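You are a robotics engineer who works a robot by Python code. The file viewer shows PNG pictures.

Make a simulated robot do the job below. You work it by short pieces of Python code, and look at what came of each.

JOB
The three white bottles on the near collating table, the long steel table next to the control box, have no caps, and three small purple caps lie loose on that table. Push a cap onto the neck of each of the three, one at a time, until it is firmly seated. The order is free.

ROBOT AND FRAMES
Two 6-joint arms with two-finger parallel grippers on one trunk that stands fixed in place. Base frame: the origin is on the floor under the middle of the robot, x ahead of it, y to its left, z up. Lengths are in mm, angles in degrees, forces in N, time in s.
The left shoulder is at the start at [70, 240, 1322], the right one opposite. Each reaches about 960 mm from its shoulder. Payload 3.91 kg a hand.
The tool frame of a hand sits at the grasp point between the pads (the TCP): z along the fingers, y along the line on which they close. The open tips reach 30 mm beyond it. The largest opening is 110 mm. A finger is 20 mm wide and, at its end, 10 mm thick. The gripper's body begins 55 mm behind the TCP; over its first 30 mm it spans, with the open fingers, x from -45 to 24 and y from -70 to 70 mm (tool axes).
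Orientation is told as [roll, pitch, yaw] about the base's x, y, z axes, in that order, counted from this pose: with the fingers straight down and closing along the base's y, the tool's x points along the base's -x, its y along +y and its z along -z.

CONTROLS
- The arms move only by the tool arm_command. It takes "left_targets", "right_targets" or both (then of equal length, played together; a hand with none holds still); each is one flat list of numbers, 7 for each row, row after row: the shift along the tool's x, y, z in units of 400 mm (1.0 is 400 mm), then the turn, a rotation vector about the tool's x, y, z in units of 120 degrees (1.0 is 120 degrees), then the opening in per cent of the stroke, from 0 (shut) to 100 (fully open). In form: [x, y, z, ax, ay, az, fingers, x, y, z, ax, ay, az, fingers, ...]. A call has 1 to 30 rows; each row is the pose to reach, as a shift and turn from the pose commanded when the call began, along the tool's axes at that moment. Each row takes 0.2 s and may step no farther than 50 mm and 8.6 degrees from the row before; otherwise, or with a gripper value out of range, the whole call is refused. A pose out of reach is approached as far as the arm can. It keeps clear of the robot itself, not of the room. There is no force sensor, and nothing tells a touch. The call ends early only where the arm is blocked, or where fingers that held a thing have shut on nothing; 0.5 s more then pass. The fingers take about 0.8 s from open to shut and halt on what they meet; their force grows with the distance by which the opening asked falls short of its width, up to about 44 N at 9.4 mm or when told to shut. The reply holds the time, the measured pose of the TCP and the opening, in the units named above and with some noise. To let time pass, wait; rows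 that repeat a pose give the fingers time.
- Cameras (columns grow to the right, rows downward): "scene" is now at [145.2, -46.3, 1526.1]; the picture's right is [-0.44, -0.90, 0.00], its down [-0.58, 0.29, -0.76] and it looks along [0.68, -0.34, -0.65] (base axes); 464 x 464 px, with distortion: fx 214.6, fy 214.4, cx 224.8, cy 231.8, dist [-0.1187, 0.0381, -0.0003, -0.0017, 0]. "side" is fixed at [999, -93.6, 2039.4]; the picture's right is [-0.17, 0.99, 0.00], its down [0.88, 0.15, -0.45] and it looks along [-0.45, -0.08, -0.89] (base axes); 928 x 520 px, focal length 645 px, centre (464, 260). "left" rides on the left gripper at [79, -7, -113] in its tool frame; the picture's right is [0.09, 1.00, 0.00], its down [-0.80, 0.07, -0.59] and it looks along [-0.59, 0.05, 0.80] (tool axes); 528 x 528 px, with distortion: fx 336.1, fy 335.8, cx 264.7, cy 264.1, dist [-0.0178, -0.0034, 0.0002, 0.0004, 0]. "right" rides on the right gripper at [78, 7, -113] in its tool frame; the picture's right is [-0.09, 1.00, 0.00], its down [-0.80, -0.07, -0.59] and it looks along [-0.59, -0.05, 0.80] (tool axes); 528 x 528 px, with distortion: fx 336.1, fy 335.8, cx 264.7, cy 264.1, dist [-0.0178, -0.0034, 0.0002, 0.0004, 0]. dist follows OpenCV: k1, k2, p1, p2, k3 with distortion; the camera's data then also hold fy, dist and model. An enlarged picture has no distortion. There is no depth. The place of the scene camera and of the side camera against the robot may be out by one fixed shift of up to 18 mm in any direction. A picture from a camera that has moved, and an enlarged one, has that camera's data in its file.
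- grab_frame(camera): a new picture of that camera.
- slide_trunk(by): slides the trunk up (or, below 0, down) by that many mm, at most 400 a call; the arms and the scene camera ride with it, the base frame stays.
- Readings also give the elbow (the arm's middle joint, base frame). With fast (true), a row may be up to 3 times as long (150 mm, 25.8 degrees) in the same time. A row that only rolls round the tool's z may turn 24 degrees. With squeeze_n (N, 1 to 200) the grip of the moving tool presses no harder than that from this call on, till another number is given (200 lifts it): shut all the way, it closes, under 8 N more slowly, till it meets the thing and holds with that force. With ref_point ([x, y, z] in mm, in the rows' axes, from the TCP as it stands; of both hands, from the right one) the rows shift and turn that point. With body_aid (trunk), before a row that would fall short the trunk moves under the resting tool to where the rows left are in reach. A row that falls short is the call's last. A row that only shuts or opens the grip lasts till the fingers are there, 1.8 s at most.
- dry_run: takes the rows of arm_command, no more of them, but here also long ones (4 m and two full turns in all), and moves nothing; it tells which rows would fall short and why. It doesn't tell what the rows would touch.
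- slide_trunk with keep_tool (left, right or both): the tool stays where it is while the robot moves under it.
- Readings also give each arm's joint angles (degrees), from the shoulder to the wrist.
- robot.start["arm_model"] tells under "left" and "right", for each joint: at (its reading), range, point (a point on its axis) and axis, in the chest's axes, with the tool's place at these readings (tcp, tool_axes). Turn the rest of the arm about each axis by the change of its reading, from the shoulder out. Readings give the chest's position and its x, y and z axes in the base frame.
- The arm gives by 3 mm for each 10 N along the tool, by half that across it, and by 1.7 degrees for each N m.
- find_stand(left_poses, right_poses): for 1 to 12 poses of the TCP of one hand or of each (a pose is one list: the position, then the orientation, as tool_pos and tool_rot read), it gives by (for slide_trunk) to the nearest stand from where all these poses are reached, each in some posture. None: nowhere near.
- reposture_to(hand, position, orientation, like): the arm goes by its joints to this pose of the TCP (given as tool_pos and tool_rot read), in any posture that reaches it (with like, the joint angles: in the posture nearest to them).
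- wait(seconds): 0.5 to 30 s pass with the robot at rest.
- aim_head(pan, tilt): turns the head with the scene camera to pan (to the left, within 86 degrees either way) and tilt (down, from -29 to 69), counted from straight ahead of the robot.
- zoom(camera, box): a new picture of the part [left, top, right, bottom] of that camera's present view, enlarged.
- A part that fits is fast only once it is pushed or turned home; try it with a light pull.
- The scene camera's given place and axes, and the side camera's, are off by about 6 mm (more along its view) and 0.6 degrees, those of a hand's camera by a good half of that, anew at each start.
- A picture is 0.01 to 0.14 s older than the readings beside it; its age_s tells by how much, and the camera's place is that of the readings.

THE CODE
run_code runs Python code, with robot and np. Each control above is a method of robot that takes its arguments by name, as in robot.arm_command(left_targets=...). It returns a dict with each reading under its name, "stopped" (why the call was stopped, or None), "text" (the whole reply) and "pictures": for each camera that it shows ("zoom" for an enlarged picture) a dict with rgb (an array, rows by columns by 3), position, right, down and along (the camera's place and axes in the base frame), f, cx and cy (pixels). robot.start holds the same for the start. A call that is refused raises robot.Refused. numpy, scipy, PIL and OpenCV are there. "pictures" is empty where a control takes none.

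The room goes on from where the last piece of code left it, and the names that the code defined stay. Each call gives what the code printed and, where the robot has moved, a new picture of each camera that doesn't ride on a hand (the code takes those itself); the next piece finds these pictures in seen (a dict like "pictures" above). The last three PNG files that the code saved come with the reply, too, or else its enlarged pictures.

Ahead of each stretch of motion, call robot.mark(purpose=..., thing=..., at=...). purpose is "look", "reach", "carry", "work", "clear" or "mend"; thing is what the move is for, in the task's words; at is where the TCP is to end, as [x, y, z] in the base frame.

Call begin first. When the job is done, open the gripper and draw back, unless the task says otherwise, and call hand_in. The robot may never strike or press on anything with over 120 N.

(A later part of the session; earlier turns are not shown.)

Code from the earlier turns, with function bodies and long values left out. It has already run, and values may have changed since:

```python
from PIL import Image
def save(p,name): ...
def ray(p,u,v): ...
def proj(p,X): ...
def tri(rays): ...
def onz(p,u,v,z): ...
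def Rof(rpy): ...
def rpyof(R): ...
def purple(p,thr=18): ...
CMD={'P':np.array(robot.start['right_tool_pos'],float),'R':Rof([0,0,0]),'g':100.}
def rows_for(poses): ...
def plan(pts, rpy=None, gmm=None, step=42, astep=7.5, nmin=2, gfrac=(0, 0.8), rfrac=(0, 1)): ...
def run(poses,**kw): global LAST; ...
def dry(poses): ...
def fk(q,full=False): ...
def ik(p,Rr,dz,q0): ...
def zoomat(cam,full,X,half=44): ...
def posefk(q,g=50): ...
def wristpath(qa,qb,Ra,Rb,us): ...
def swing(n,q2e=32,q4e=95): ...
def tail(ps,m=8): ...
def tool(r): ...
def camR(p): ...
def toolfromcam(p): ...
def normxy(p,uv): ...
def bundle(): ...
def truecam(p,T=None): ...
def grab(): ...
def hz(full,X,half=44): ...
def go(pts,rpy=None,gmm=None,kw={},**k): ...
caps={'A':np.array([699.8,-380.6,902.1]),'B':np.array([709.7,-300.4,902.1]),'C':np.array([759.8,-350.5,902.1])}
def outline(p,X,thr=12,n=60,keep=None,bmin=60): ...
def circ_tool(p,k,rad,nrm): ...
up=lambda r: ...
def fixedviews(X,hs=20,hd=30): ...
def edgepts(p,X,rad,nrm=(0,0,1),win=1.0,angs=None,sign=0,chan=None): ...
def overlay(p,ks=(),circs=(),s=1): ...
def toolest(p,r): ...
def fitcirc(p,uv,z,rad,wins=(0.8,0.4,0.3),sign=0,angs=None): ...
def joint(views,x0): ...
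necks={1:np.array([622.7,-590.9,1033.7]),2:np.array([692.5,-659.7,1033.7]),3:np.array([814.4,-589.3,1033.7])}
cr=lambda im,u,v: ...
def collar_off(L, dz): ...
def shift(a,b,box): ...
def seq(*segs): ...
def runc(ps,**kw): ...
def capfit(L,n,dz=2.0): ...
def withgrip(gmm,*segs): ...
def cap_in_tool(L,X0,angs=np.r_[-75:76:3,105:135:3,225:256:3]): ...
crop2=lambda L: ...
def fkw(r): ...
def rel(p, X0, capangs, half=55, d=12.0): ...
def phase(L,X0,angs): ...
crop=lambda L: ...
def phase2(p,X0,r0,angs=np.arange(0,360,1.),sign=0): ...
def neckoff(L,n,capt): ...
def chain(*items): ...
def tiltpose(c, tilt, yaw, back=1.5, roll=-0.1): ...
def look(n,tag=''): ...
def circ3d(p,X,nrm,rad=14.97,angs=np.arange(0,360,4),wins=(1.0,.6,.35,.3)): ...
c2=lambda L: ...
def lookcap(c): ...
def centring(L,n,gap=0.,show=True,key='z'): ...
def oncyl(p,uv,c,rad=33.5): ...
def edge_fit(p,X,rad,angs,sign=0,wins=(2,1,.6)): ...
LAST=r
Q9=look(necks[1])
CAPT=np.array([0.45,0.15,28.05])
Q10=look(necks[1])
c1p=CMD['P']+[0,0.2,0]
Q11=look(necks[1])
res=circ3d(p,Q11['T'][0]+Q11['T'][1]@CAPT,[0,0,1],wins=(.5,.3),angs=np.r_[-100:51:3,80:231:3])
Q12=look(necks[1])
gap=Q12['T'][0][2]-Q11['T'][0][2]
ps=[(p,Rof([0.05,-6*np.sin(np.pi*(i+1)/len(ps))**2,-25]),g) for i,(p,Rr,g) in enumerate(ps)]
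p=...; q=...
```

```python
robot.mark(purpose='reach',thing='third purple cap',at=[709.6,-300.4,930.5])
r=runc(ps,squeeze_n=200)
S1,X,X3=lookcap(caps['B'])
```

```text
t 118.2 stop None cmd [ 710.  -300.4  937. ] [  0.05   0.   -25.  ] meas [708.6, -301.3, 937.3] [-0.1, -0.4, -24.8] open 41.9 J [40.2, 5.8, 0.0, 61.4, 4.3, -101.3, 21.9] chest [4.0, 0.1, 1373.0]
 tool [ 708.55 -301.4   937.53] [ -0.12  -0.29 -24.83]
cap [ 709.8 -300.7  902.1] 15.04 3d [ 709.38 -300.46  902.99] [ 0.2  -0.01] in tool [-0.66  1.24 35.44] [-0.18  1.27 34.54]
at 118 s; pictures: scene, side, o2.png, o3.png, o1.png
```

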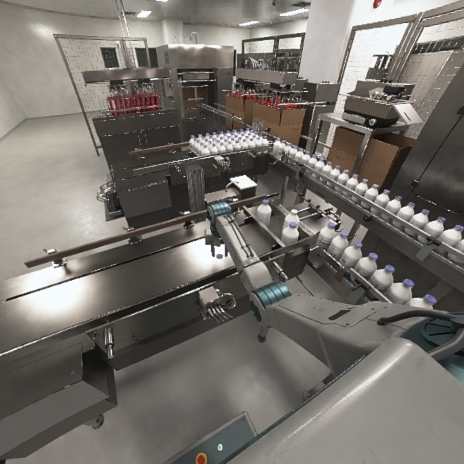

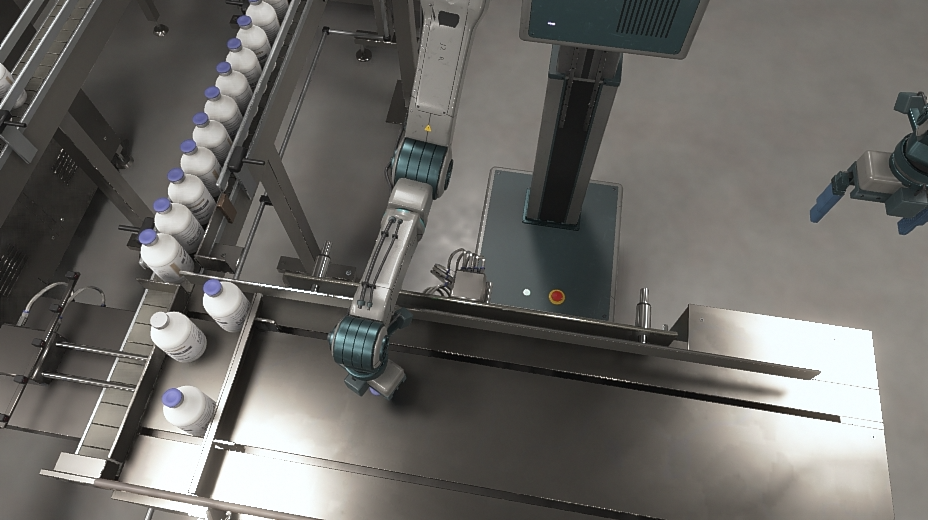

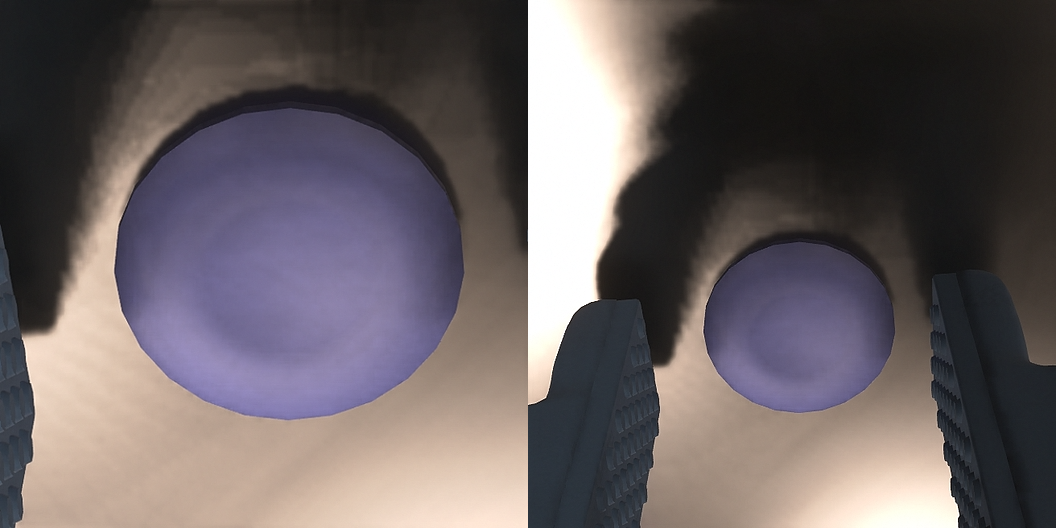

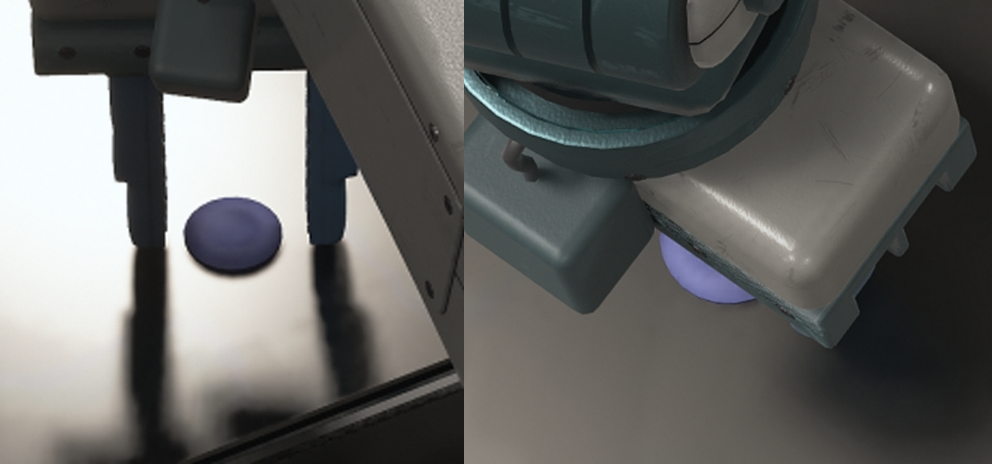

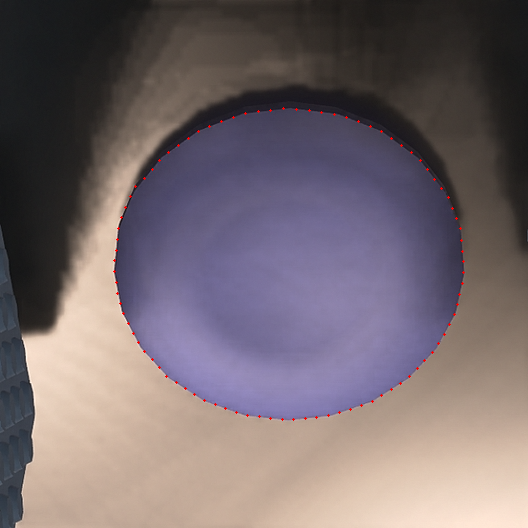

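```python
r=runc(plan([CMD['P']+CMD['R']@np.array([0.0,1.1,6.6])],gmm=36,nmin=3))
S2,X,X3=lookcap(caps['B']); zt=(S2['T'][1].T@(X3-S2['T'][0]))[2]
if zt<28.9:
    r=runc(chain(0),squeeze_n=35)
    S3,X,X3=lookcap(caps['B'])
```

```text
t 119.0 stop None cmd [ 710.47 -299.4   930.4 ] [  0.05   0.   -25.  ] meas [710.7, -300.8, 930.4] [-0.2, -0.4, -24.8] open 36.7 J [40.3, 5.7, 0.0, 60.2, 4.2, -100.2, 21.9] chest [3.9, 0.1, 1373.0]
 tool [ 710.53 -300.34  929.75] [ -0.17  -0.27 -24.8 ]
cap [ 710.1  -299.68  902.1 ] 14.94 3d [ 710.22 -299.74  901.87] [0.09 0.06] in tool [ 0.79  0.5  27.64] [ 0.66  0.5  27.88]
t 120.0 stop None cmd [ 710.47 -299.4   930.4 ] [  0.05   0.   -25.  ] meas [710.7, -300.7, 930.4] [-0.1, 0.0, -24.8] open 28.6 J [40.3, 5.8, 0.0, 60.0, 4.4, -100.2, 21.9] chest [3.6, 0.1, 1373.1]
 tool [ 710.99 -300.48  930.32] [ -0.07  -0.05 -24.79]
cap [ 710.79 -300.54  902.1 ] 15.1 3d [ 710.46 -300.25  902.88] [0.42 1.58] in tool [ 0.18 -0.1  28.22] [ 0.6   0.02 27.44]
at 120 s; pictures: scene, side, o2.png, o3.png, o1.png
```

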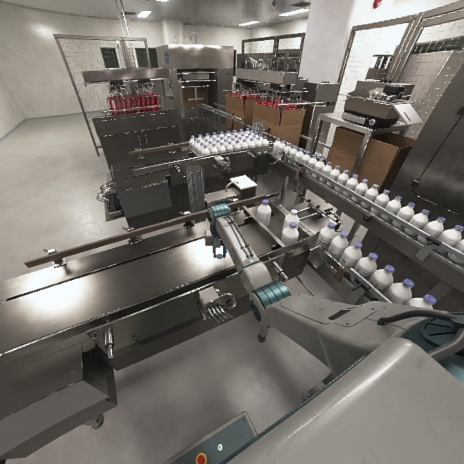

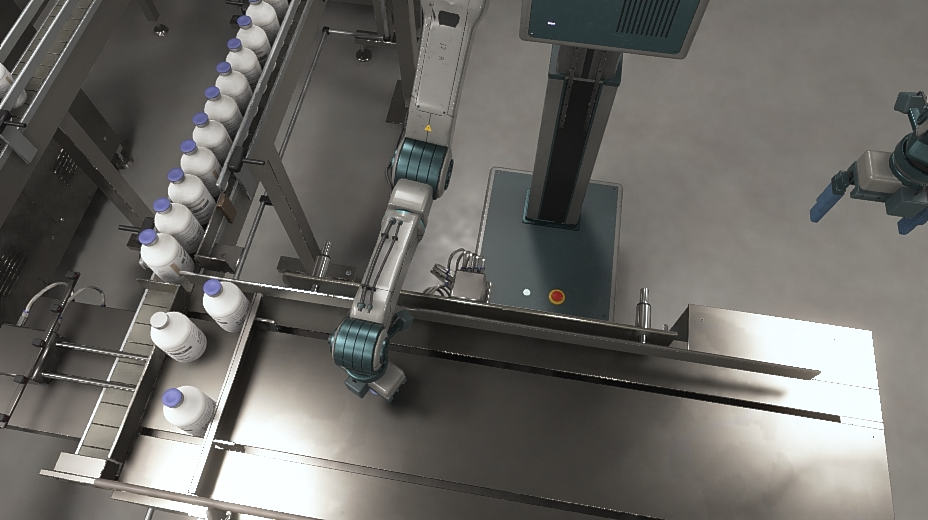

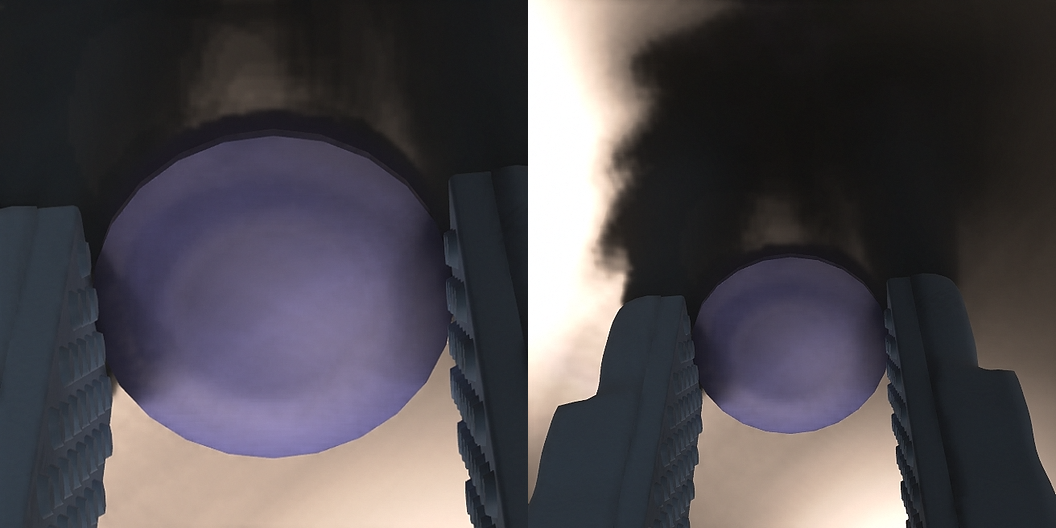

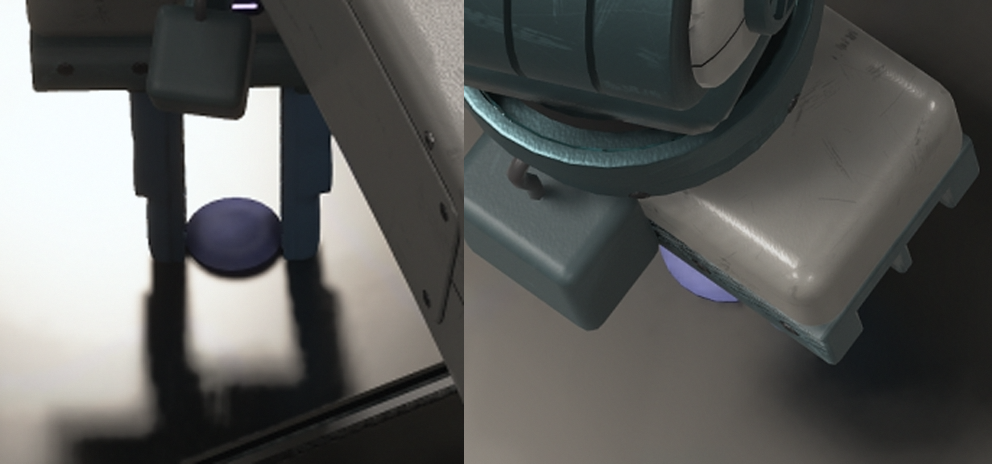

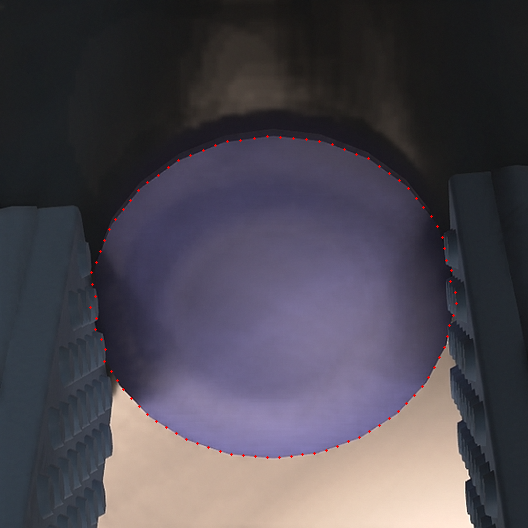

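```python
CAPT=np.array([0.3,0.0,27.9])
robot.mark(purpose='carry',thing='third purple cap',at=[692.3,-659.6,1065])
ps=plan([[710.5,-299.4,1050],[735,-520,1125],[693,-658,1112],[692.4,-658.5,1073]],rpy=[0.0,-0.05,-25],step=40)
ps=[(p,Rof([0.0,-0.05-4*np.sin(np.pi*(i+1)/len(ps))**2,-25]),g) for i,(p,Rr,g) in enumerate(ps)]
print(np.array([p for p,_,_ in ps]))
r=runc(ps)
S4=look(necks[2]); d=neckoff(S4,necks[2],CAPT)
```

```text
[[ 710.48 -299.52  935.03]
 [ 710.68 -301.37  948.79]
 [ 711.39 -308.97  970.59]
 [ 712.77 -326.82  997.53]
 [ 714.31 -353.56 1023.05]
 [ 715.42 -384.15 1043.89]
 [ 715.9  -417.03 1060.93]
 [ 715.64 -451.39 1074.77]
 [ 714.53 -486.77 1085.68]
 [ 712.46 -522.88 1093.73]
 [ 709.28 -559.45 1098.68]
 [ 704.79 -596.19 1099.8 ]
 [ 699.56 -627.91 1095.99]
 [ 695.05 -648.95 1087.74]
 [ 692.68 -657.7  1077.53]
 [ 692.4  -658.5  1073.  ]]
t 124.5 stop None cmd [ 692.4 -658.5 1073. ] [  0.    -0.05 -25.  ] meas [692.2, -658.2, 1072.4] [0.0, -0.3, -25.0] open 28.6 J [62.6, 34.9, 0.0, 30.9, 15.4, -97.1, -4.7] chest [4.2, -0.3, 1374.6]
 tool [ 692.51 -658.67 1073.07] [ -0.05  -0.27 -25.01]
neck [ 693.07 -660.13 1034.3 ] neck-cap [  0.71  -1.51 -10.87]
at 124 s; pictures: scene, side, o2.png, o3.png, o1.png
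```

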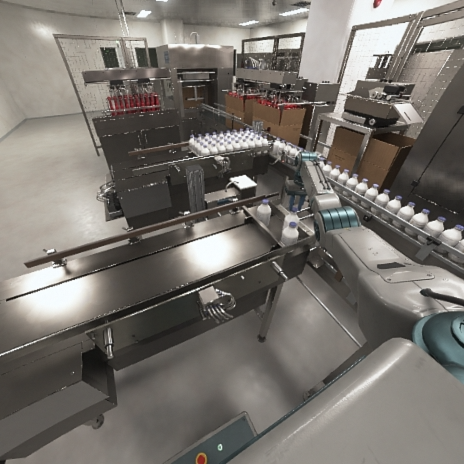

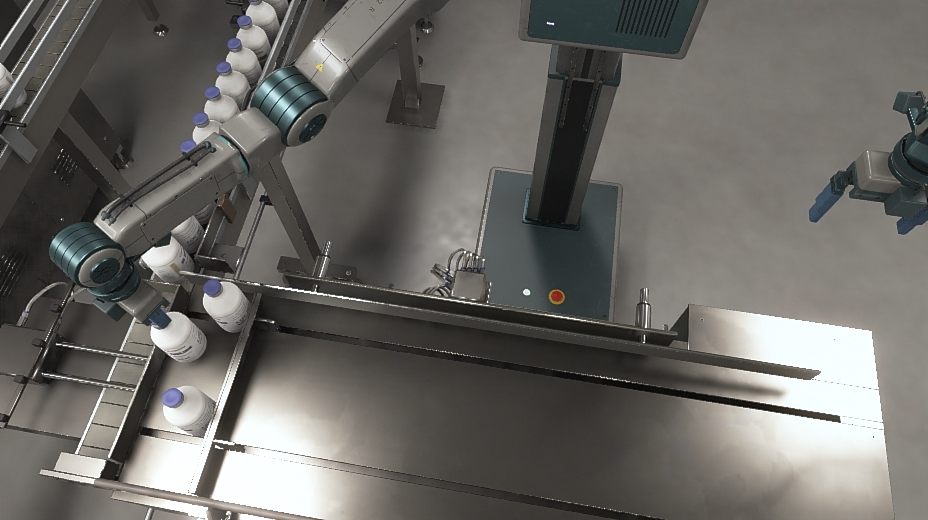

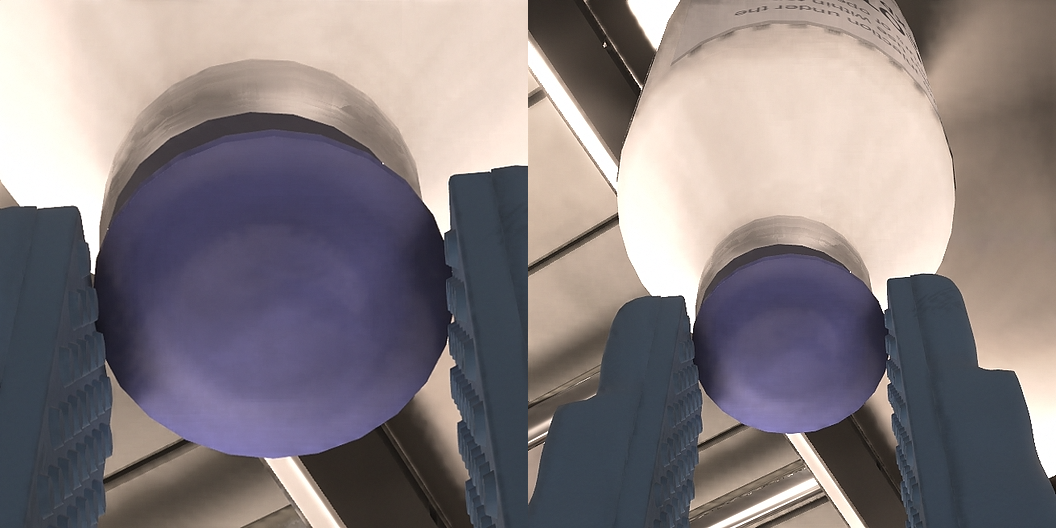

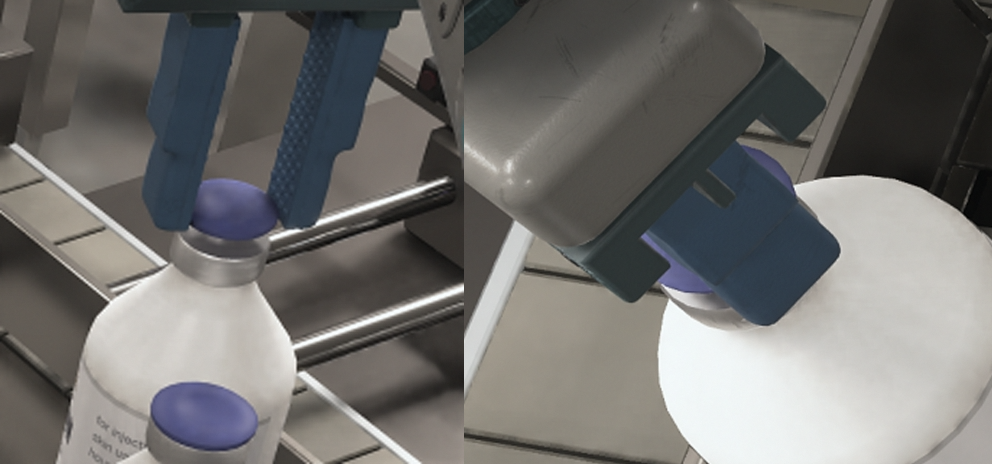

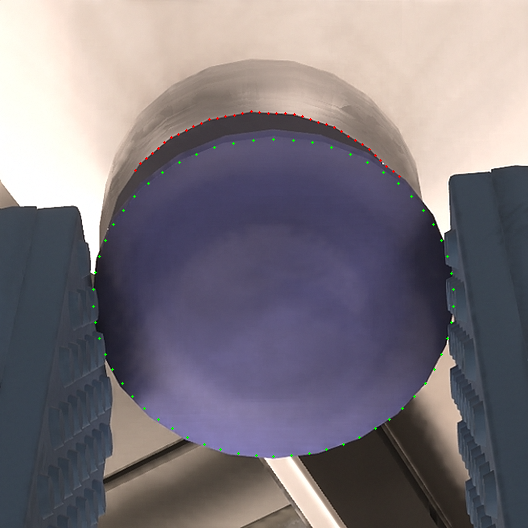

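```python
t=CMD['P']+[0.3,-1.15,0]
robot.mark(purpose='work',thing='third purple cap on the bottle neck',at=[692.5,-659.7,1064.2])
r=runc(plan([t+[0,0,-2],t+[0,0,-8.6]],rpy=[0.0,0.1,-25],nmin=4))
S5=look(necks[2]); gap=(S5['T'][0]+S5['T'][1]@CAPT)[2]-1036.3; print('gap',gap); centring(S5,necks[2],gap=max(gap,0)); print('outline',shift(S4['side'],S5['side'],(370,400,560,515)))
```

```text
t 125.8 stop None cmd [ 692.7  -659.65 1064.4 ] [  0.    0.1 -25. ] meas [692.8, -660.5, 1064.6] [0.0, 0.3, -25.0] open 28.6 J [64.4, 34.6, 0.0, 26.5, 14.3, -94.9, -5.7] chest [3.7, 0.1, 1374.7]
 tool [ 693.72 -660.3  1064.67] [  0.     0.28 -24.99]
gap 0.46969448457889484
collar-cap [-0.64  0.88] cap in tool [ 0.18 -0.17 28.  ] rad 15.0
outline (array([-0.1 ,  0.06]), 0.999)
at 126 s; pictures: scene, side, o2.png, o3.png, o1.png
```

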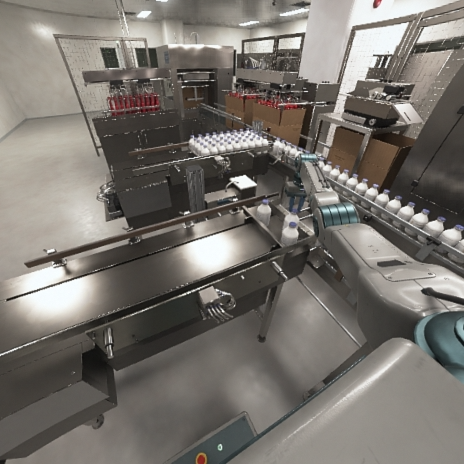

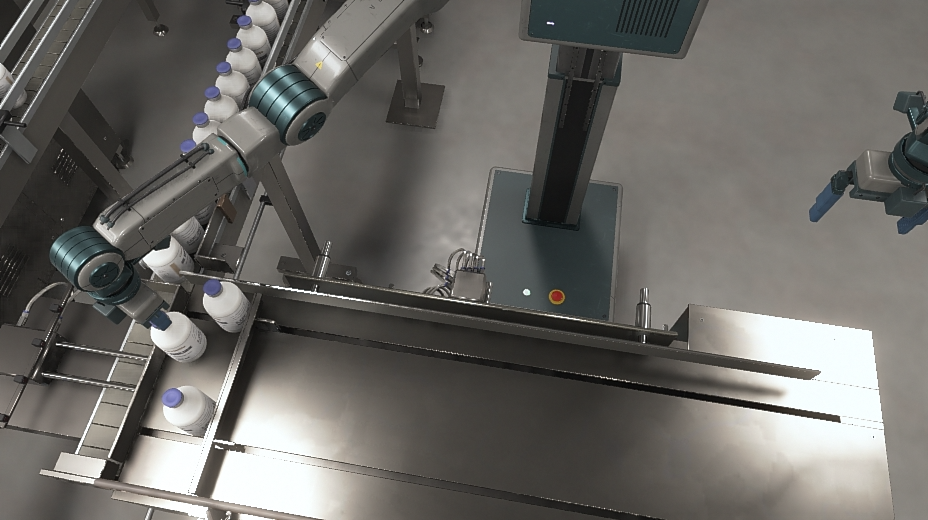

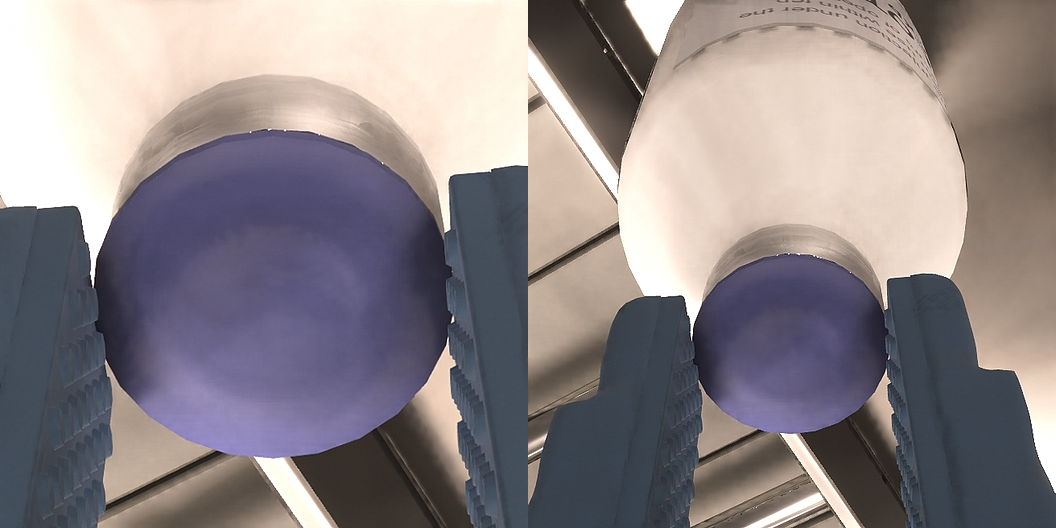

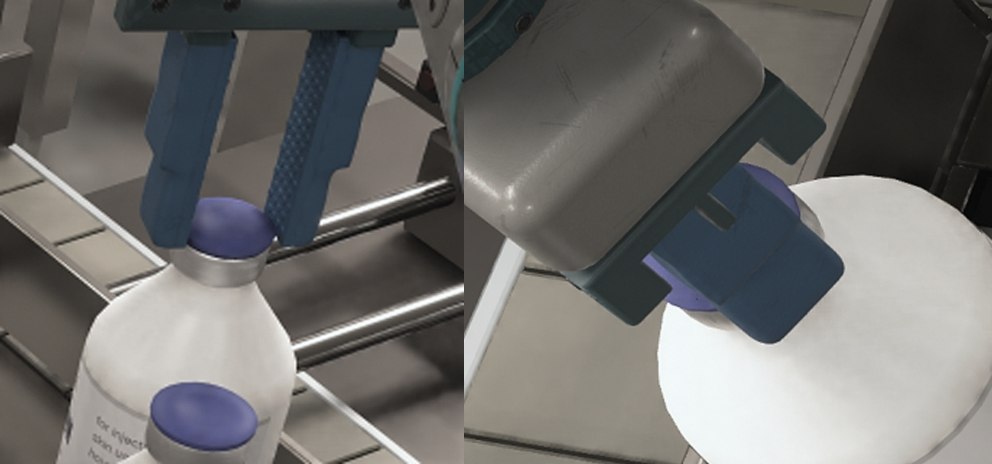

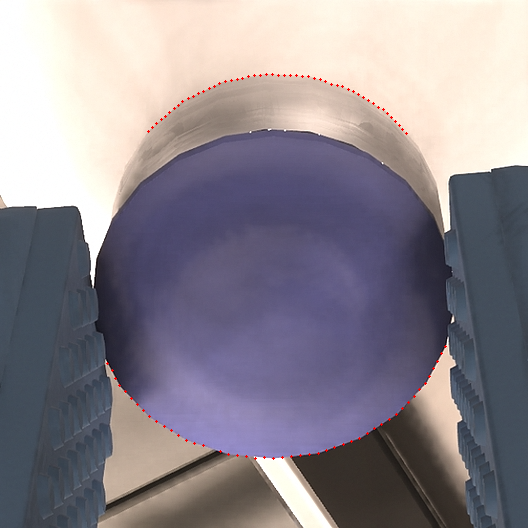

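```python
c2p=CMD['P']+[-0.45,0.65,0]
r=runc(chain(dict(pts=[c2p],nmin=1),dict(pts=[c2p+20*np.array([.06,-.11,-1])],rpy=[0.4,0.55,-25],nmin=6)),squeeze_n=200)
S6=look(necks[2]); centring(S6,necks[2]); print('outline',shift(S4['side'],S6['side'],(370,400,560,515)))
Image.fromarray(np.hstack([c2(S5),c2(S6)])).save('o1.png')
```

```text
t 127.6 stop None cmd [ 693.45 -661.2  1044.4 ] [  0.4    0.55 -25.  ] meas [693.3, -659.0, 1065.1] [0.2, -0.3, -25.1] open 28.2 J [67.0, 34.3, 0.0, 20.8, 13.0, -91.3, -6.7] chest [-3.0, 4.9, 1373.8]
 tool [ 693.72 -659.27 1064.6 ] [  0.15  -0.26 -25.07]
collar-cap [-0.38  0.22] cap in tool [-0.13 -0.17 28.4 ] rad 15.03
outline (array([-0.07,  0.18]), 0.998)
at 128 s; pictures: scene, side, o2.png, o3.png, o1.png
```

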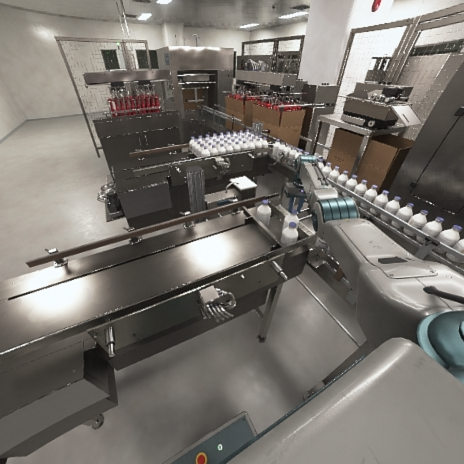

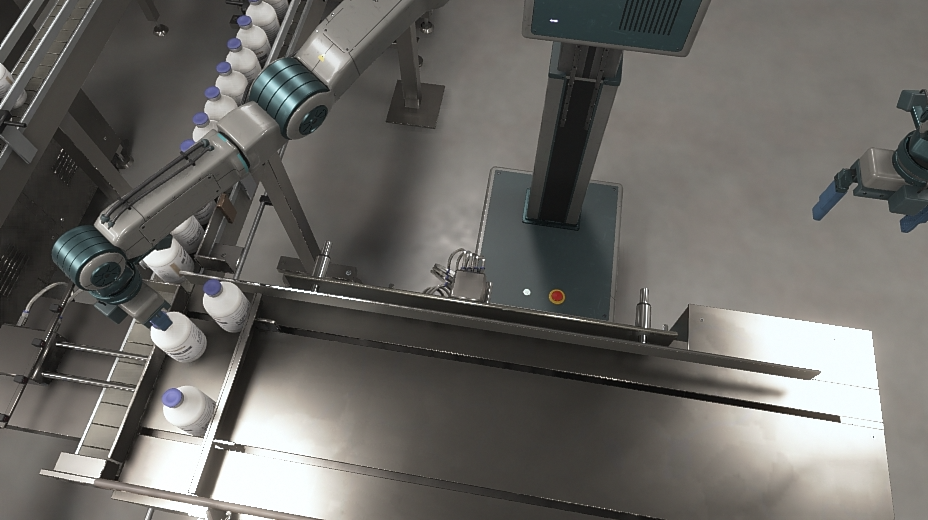

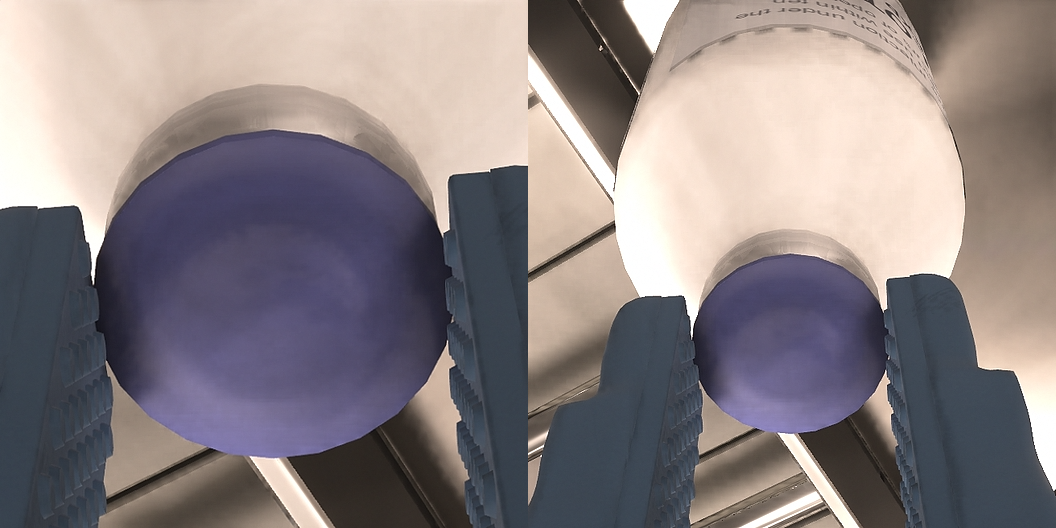

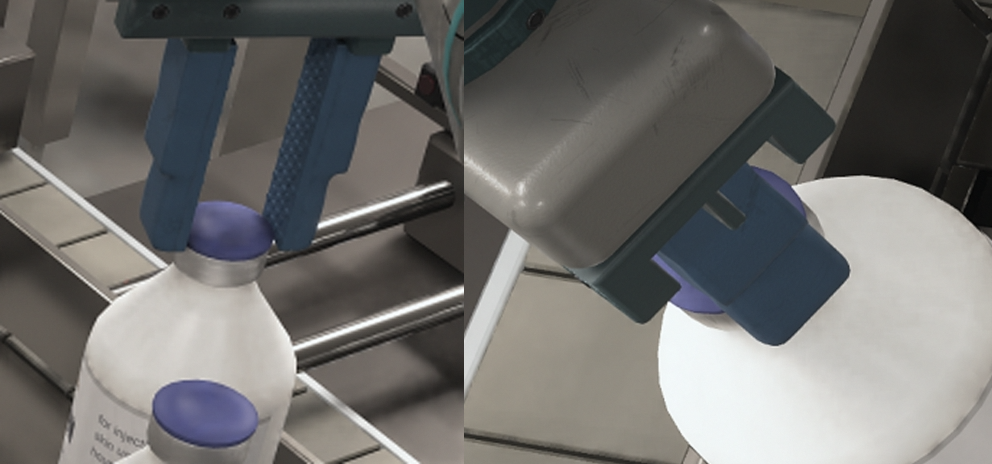

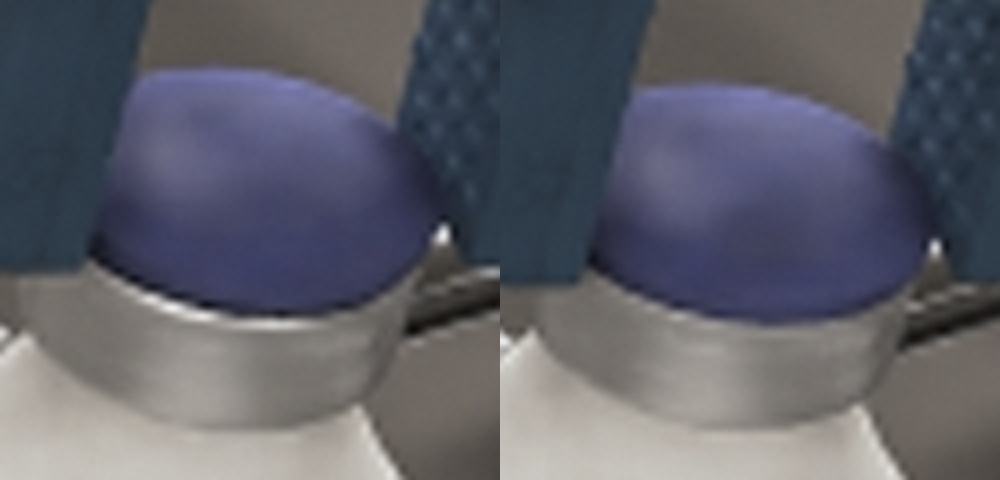

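```python
r=runc(plan([c2p+[0,0,-1.5]],rpy=[0.0,0.05,-25],nmin=5))
r=runc(plan([c2p+[0,0,3.8]],nmin=4),squeeze_n=12)
S7=look(necks[2]); gap=S7['T'][0][2]-S6['T'][0][2]; print(gap); centring(S7,necks[2]+[0,0,gap]); print('outline',shift(S4['side'],S7['side'],(370,400,560,515)))
Image.fromarray(np.hstack([c2(S6),c2(S7)])).save('o1.png')
```

```text
t 128.7 stop None cmd [ 692.25 -659.   1062.9 ] [ -0.     0.05 -25.  ] meas [693.5, -658.9, 1065.3] [0.0, 0.1, -25.1] open 28.1 J [64.0, 34.6, 0.0, 27.0, 14.5, -95.0, -5.4] chest [3.3, -1.3, 1372.4]
t 129.8 stop None cmd [ 692.25 -659.   1068.2 ] [ -0.     0.05 -25.  ] meas [693.4, -659.5, 1067.7] [0.0, 0.2, -25.1] open 29.1 J [63.9, 34.6, 0.0, 27.8, 14.6, -95.7, -5.2] chest [3.8, -0.8, 1374.8]
 tool [ 693.96 -659.98 1067.64] [  0.04   0.21 -25.15]
3.041953138731742
collar-cap [-1.92  0.59] cap in tool [-0.07 -0.17 28.4 ] rad 15.05
outline (array([-0.04,  0.09]), 0.999)
at 130 s; pictures: scene, side, o2.png, o3.png, o1.png
```

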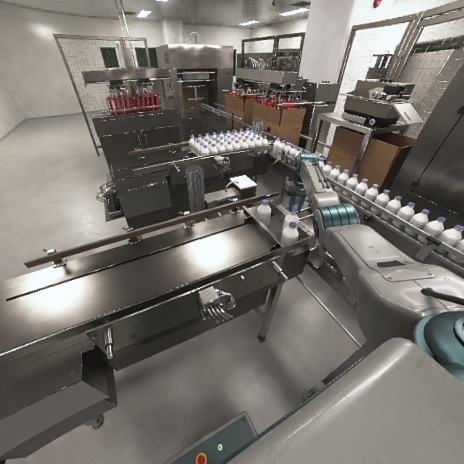

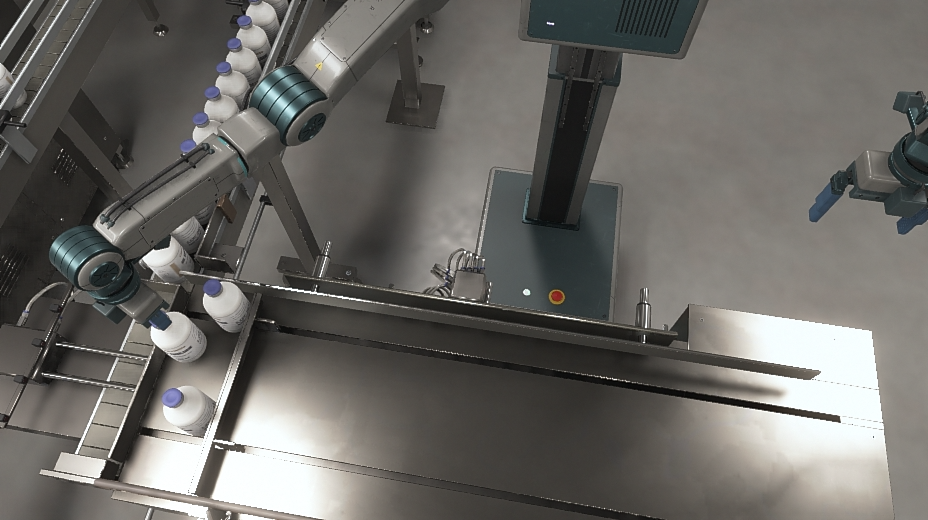

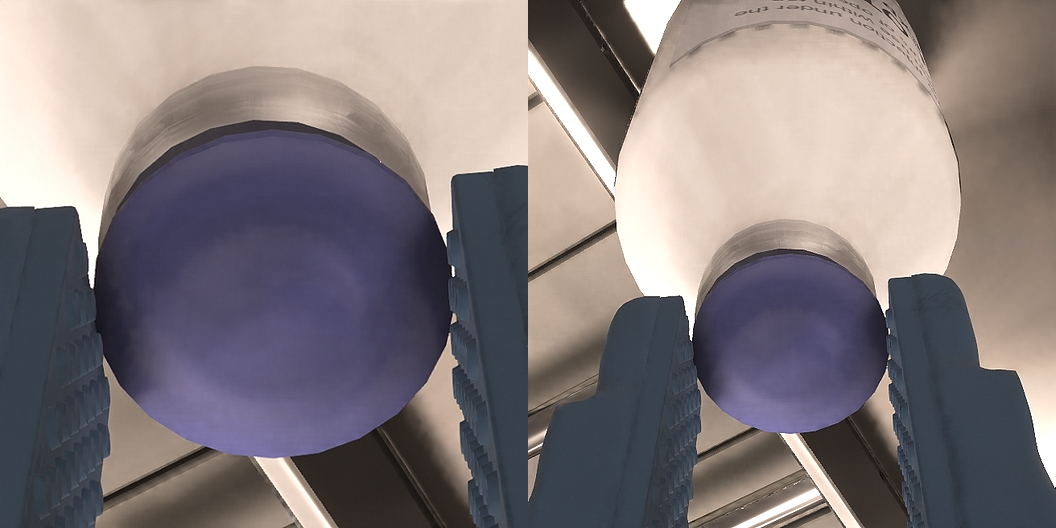

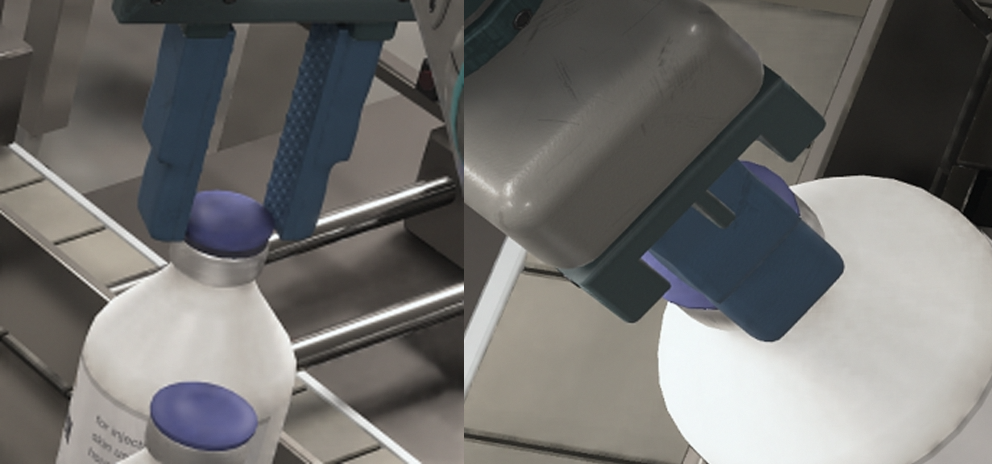

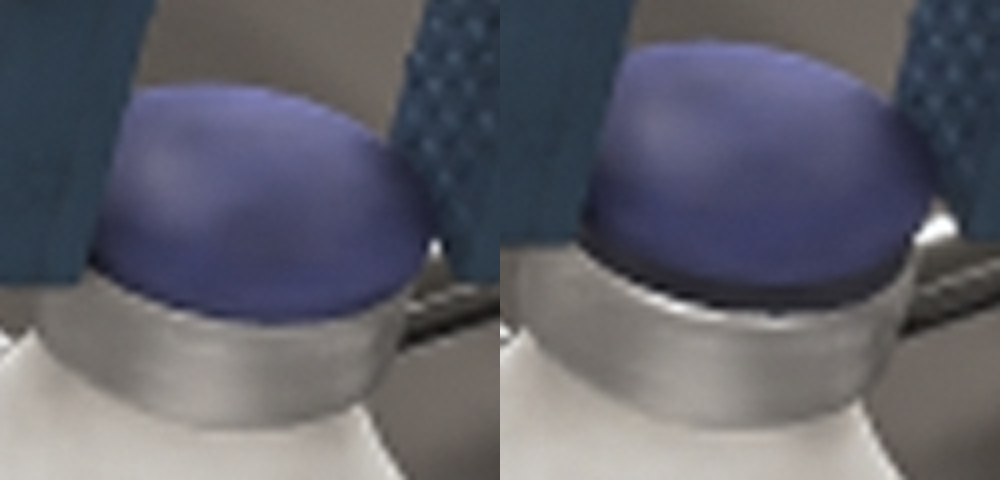

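```python
robot.mark(purpose='mend',thing='third purple cap',at=[692.8,-659.5,1065.5])
t=c2p+[-0.2,0,0]
r=runc(chain(dict(pts=[t+[0,0,24]],nmin=3),dict(pts=[t+[0,0,4.5]],nmin=4)),squeeze_n=25)
S8=look(necks[2]); d=neckoff(S8,necks[2],CAPT)
t=CMD['P']+[d[0]*0.8,d[1]*0.8,0]; dz=d[2]+1.9+0.9
r=runc(plan([t+[0,0,-0.5],t+[0,0,dz]],nmin=3))
S9=look(necks[2]); gap=(S9['T'][0]+S9['T'][1]@CAPT)[2]-1036.3; print('gap',gap); centring(S9,necks[2],gap=1.4); print('outline',shift(S4['side'],S9['side'],(370,400,560,515)))
```

```text
t 131.5 stop None cmd [ 692.05 -659.   1068.9 ] [ -0.     0.05 -25.  ] meas [691.9, -658.8, 1067.1] [0.0, 0.3, -25.1] open 28.7 J [63.7, 34.7, 0.0, 28.4, 14.8, -96.2, -5.2] chest [3.9, -0.6, 1374.8]
 tool [ 692.29 -659.47 1068.05] [  0.02   0.37 -25.1 ]
neck [ 692.12 -659.33 1034.3 ] neck-cap [ 0.26 -0.07 -5.85]
t 132.2 stop None cmd [ 692.26 -659.06 1065.85] [ -0.     0.05 -25.  ] meas [692.3, -660.1, 1067.6] [0.0, 0.3, -25.1] open 28.7 J [63.7, 34.7, 0.0, 28.0, 14.8, -95.8, -5.3] chest [3.9, -0.6, 1374.8]
 tool [ 692.32 -660.44 1066.88] [  0.     0.35 -25.16]
gap 2.6814206573685624
collar-cap [-0.55  0.63] cap in tool [-0.66 -0.22 29.28] rad 15.13
outline (array([ 1.04, -1.42]), 0.982)
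at 132 s; pictures: scene, side, o2.png, o3.png, o1.png
```

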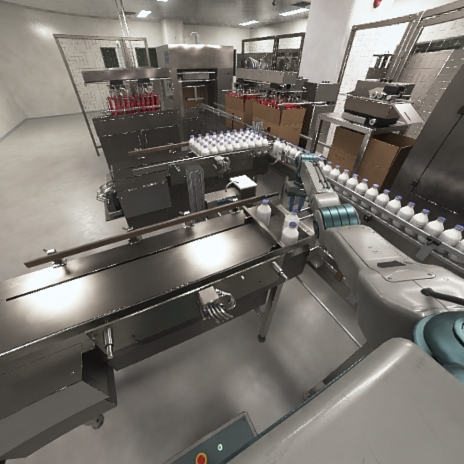

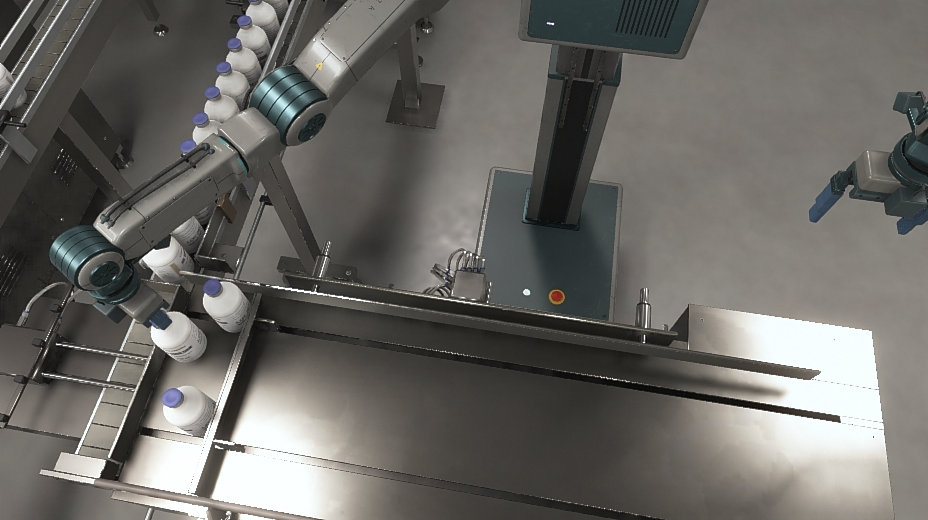

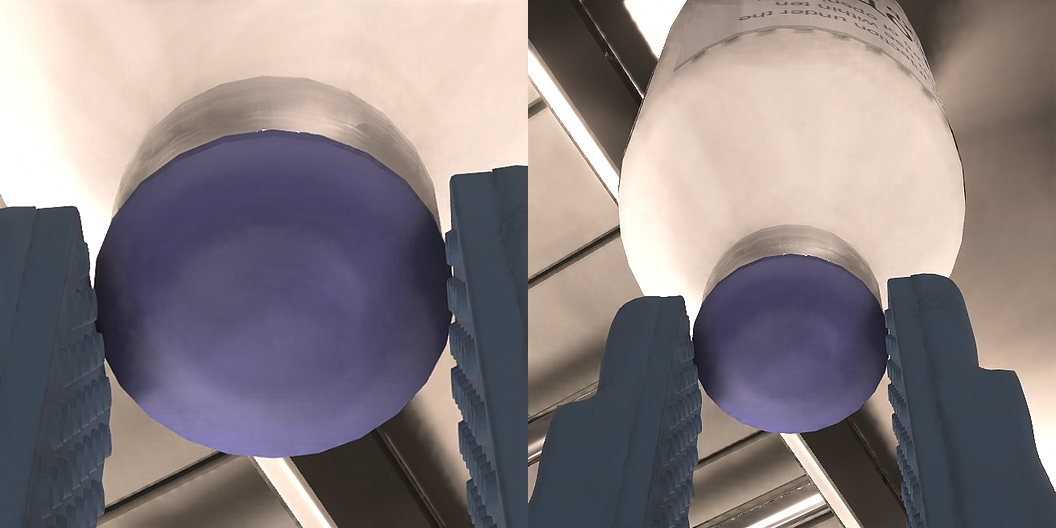

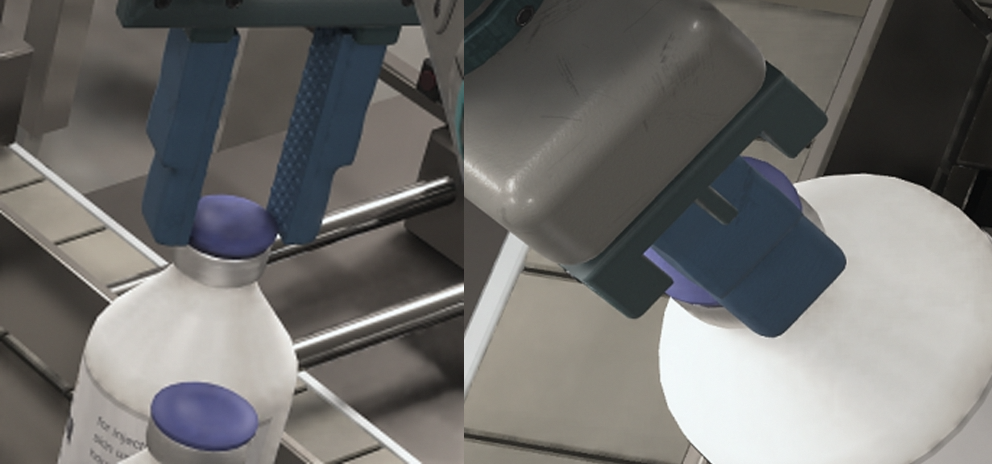

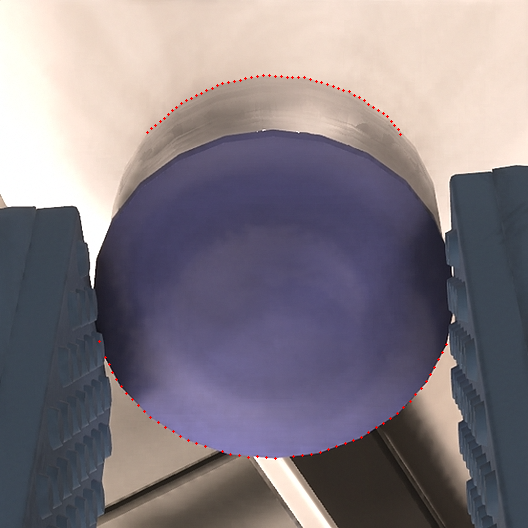

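```python
robot.mark(purpose='work',thing='third purple cap on the bottle neck',at=[692.2,-659.6,1067.6])
r=runc(chain(35,dict(pts=[CMD['P']+[-0.2,0.1,9]],nmin=3)),squeeze_n=200)
S10=look(necks[2]); d,X=centring(S10,necks[2],gap=2); p=truecam(S10['z'],S10['T']); res=circ3d(p,X,[0,0,1],wins=(.35,.25)); print(res[0],res[1])
Image.fromarray(np.hstack([c2(S9),c2(S10)])).save('o1.png')
```

```text
t 133.8 stop None cmd [ 692.06 -658.96 1074.85] [ -0.     0.05 -25.  ] meas [691.9, -659.4, 1076.0] [0.0, -0.1, -25.1] open 34.7 J [63.3, 34.9, 0.0, 30.0, 15.1, -97.0, -4.9] chest [3.8, -0.6, 1374.8]
 tool [ 691.75 -659.28 1075.82] [  0.02  -0.14 -25.1 ]
collar-cap [ 0.49 -0.21] cap in tool [ 0.98  0.06 37.62] rad 14.95
[ 690.86 -658.76 1038.  ] [-1.59  1.1 ]
at 134 s; pictures: scene, side, o2.png, o3.png, o1.png
```

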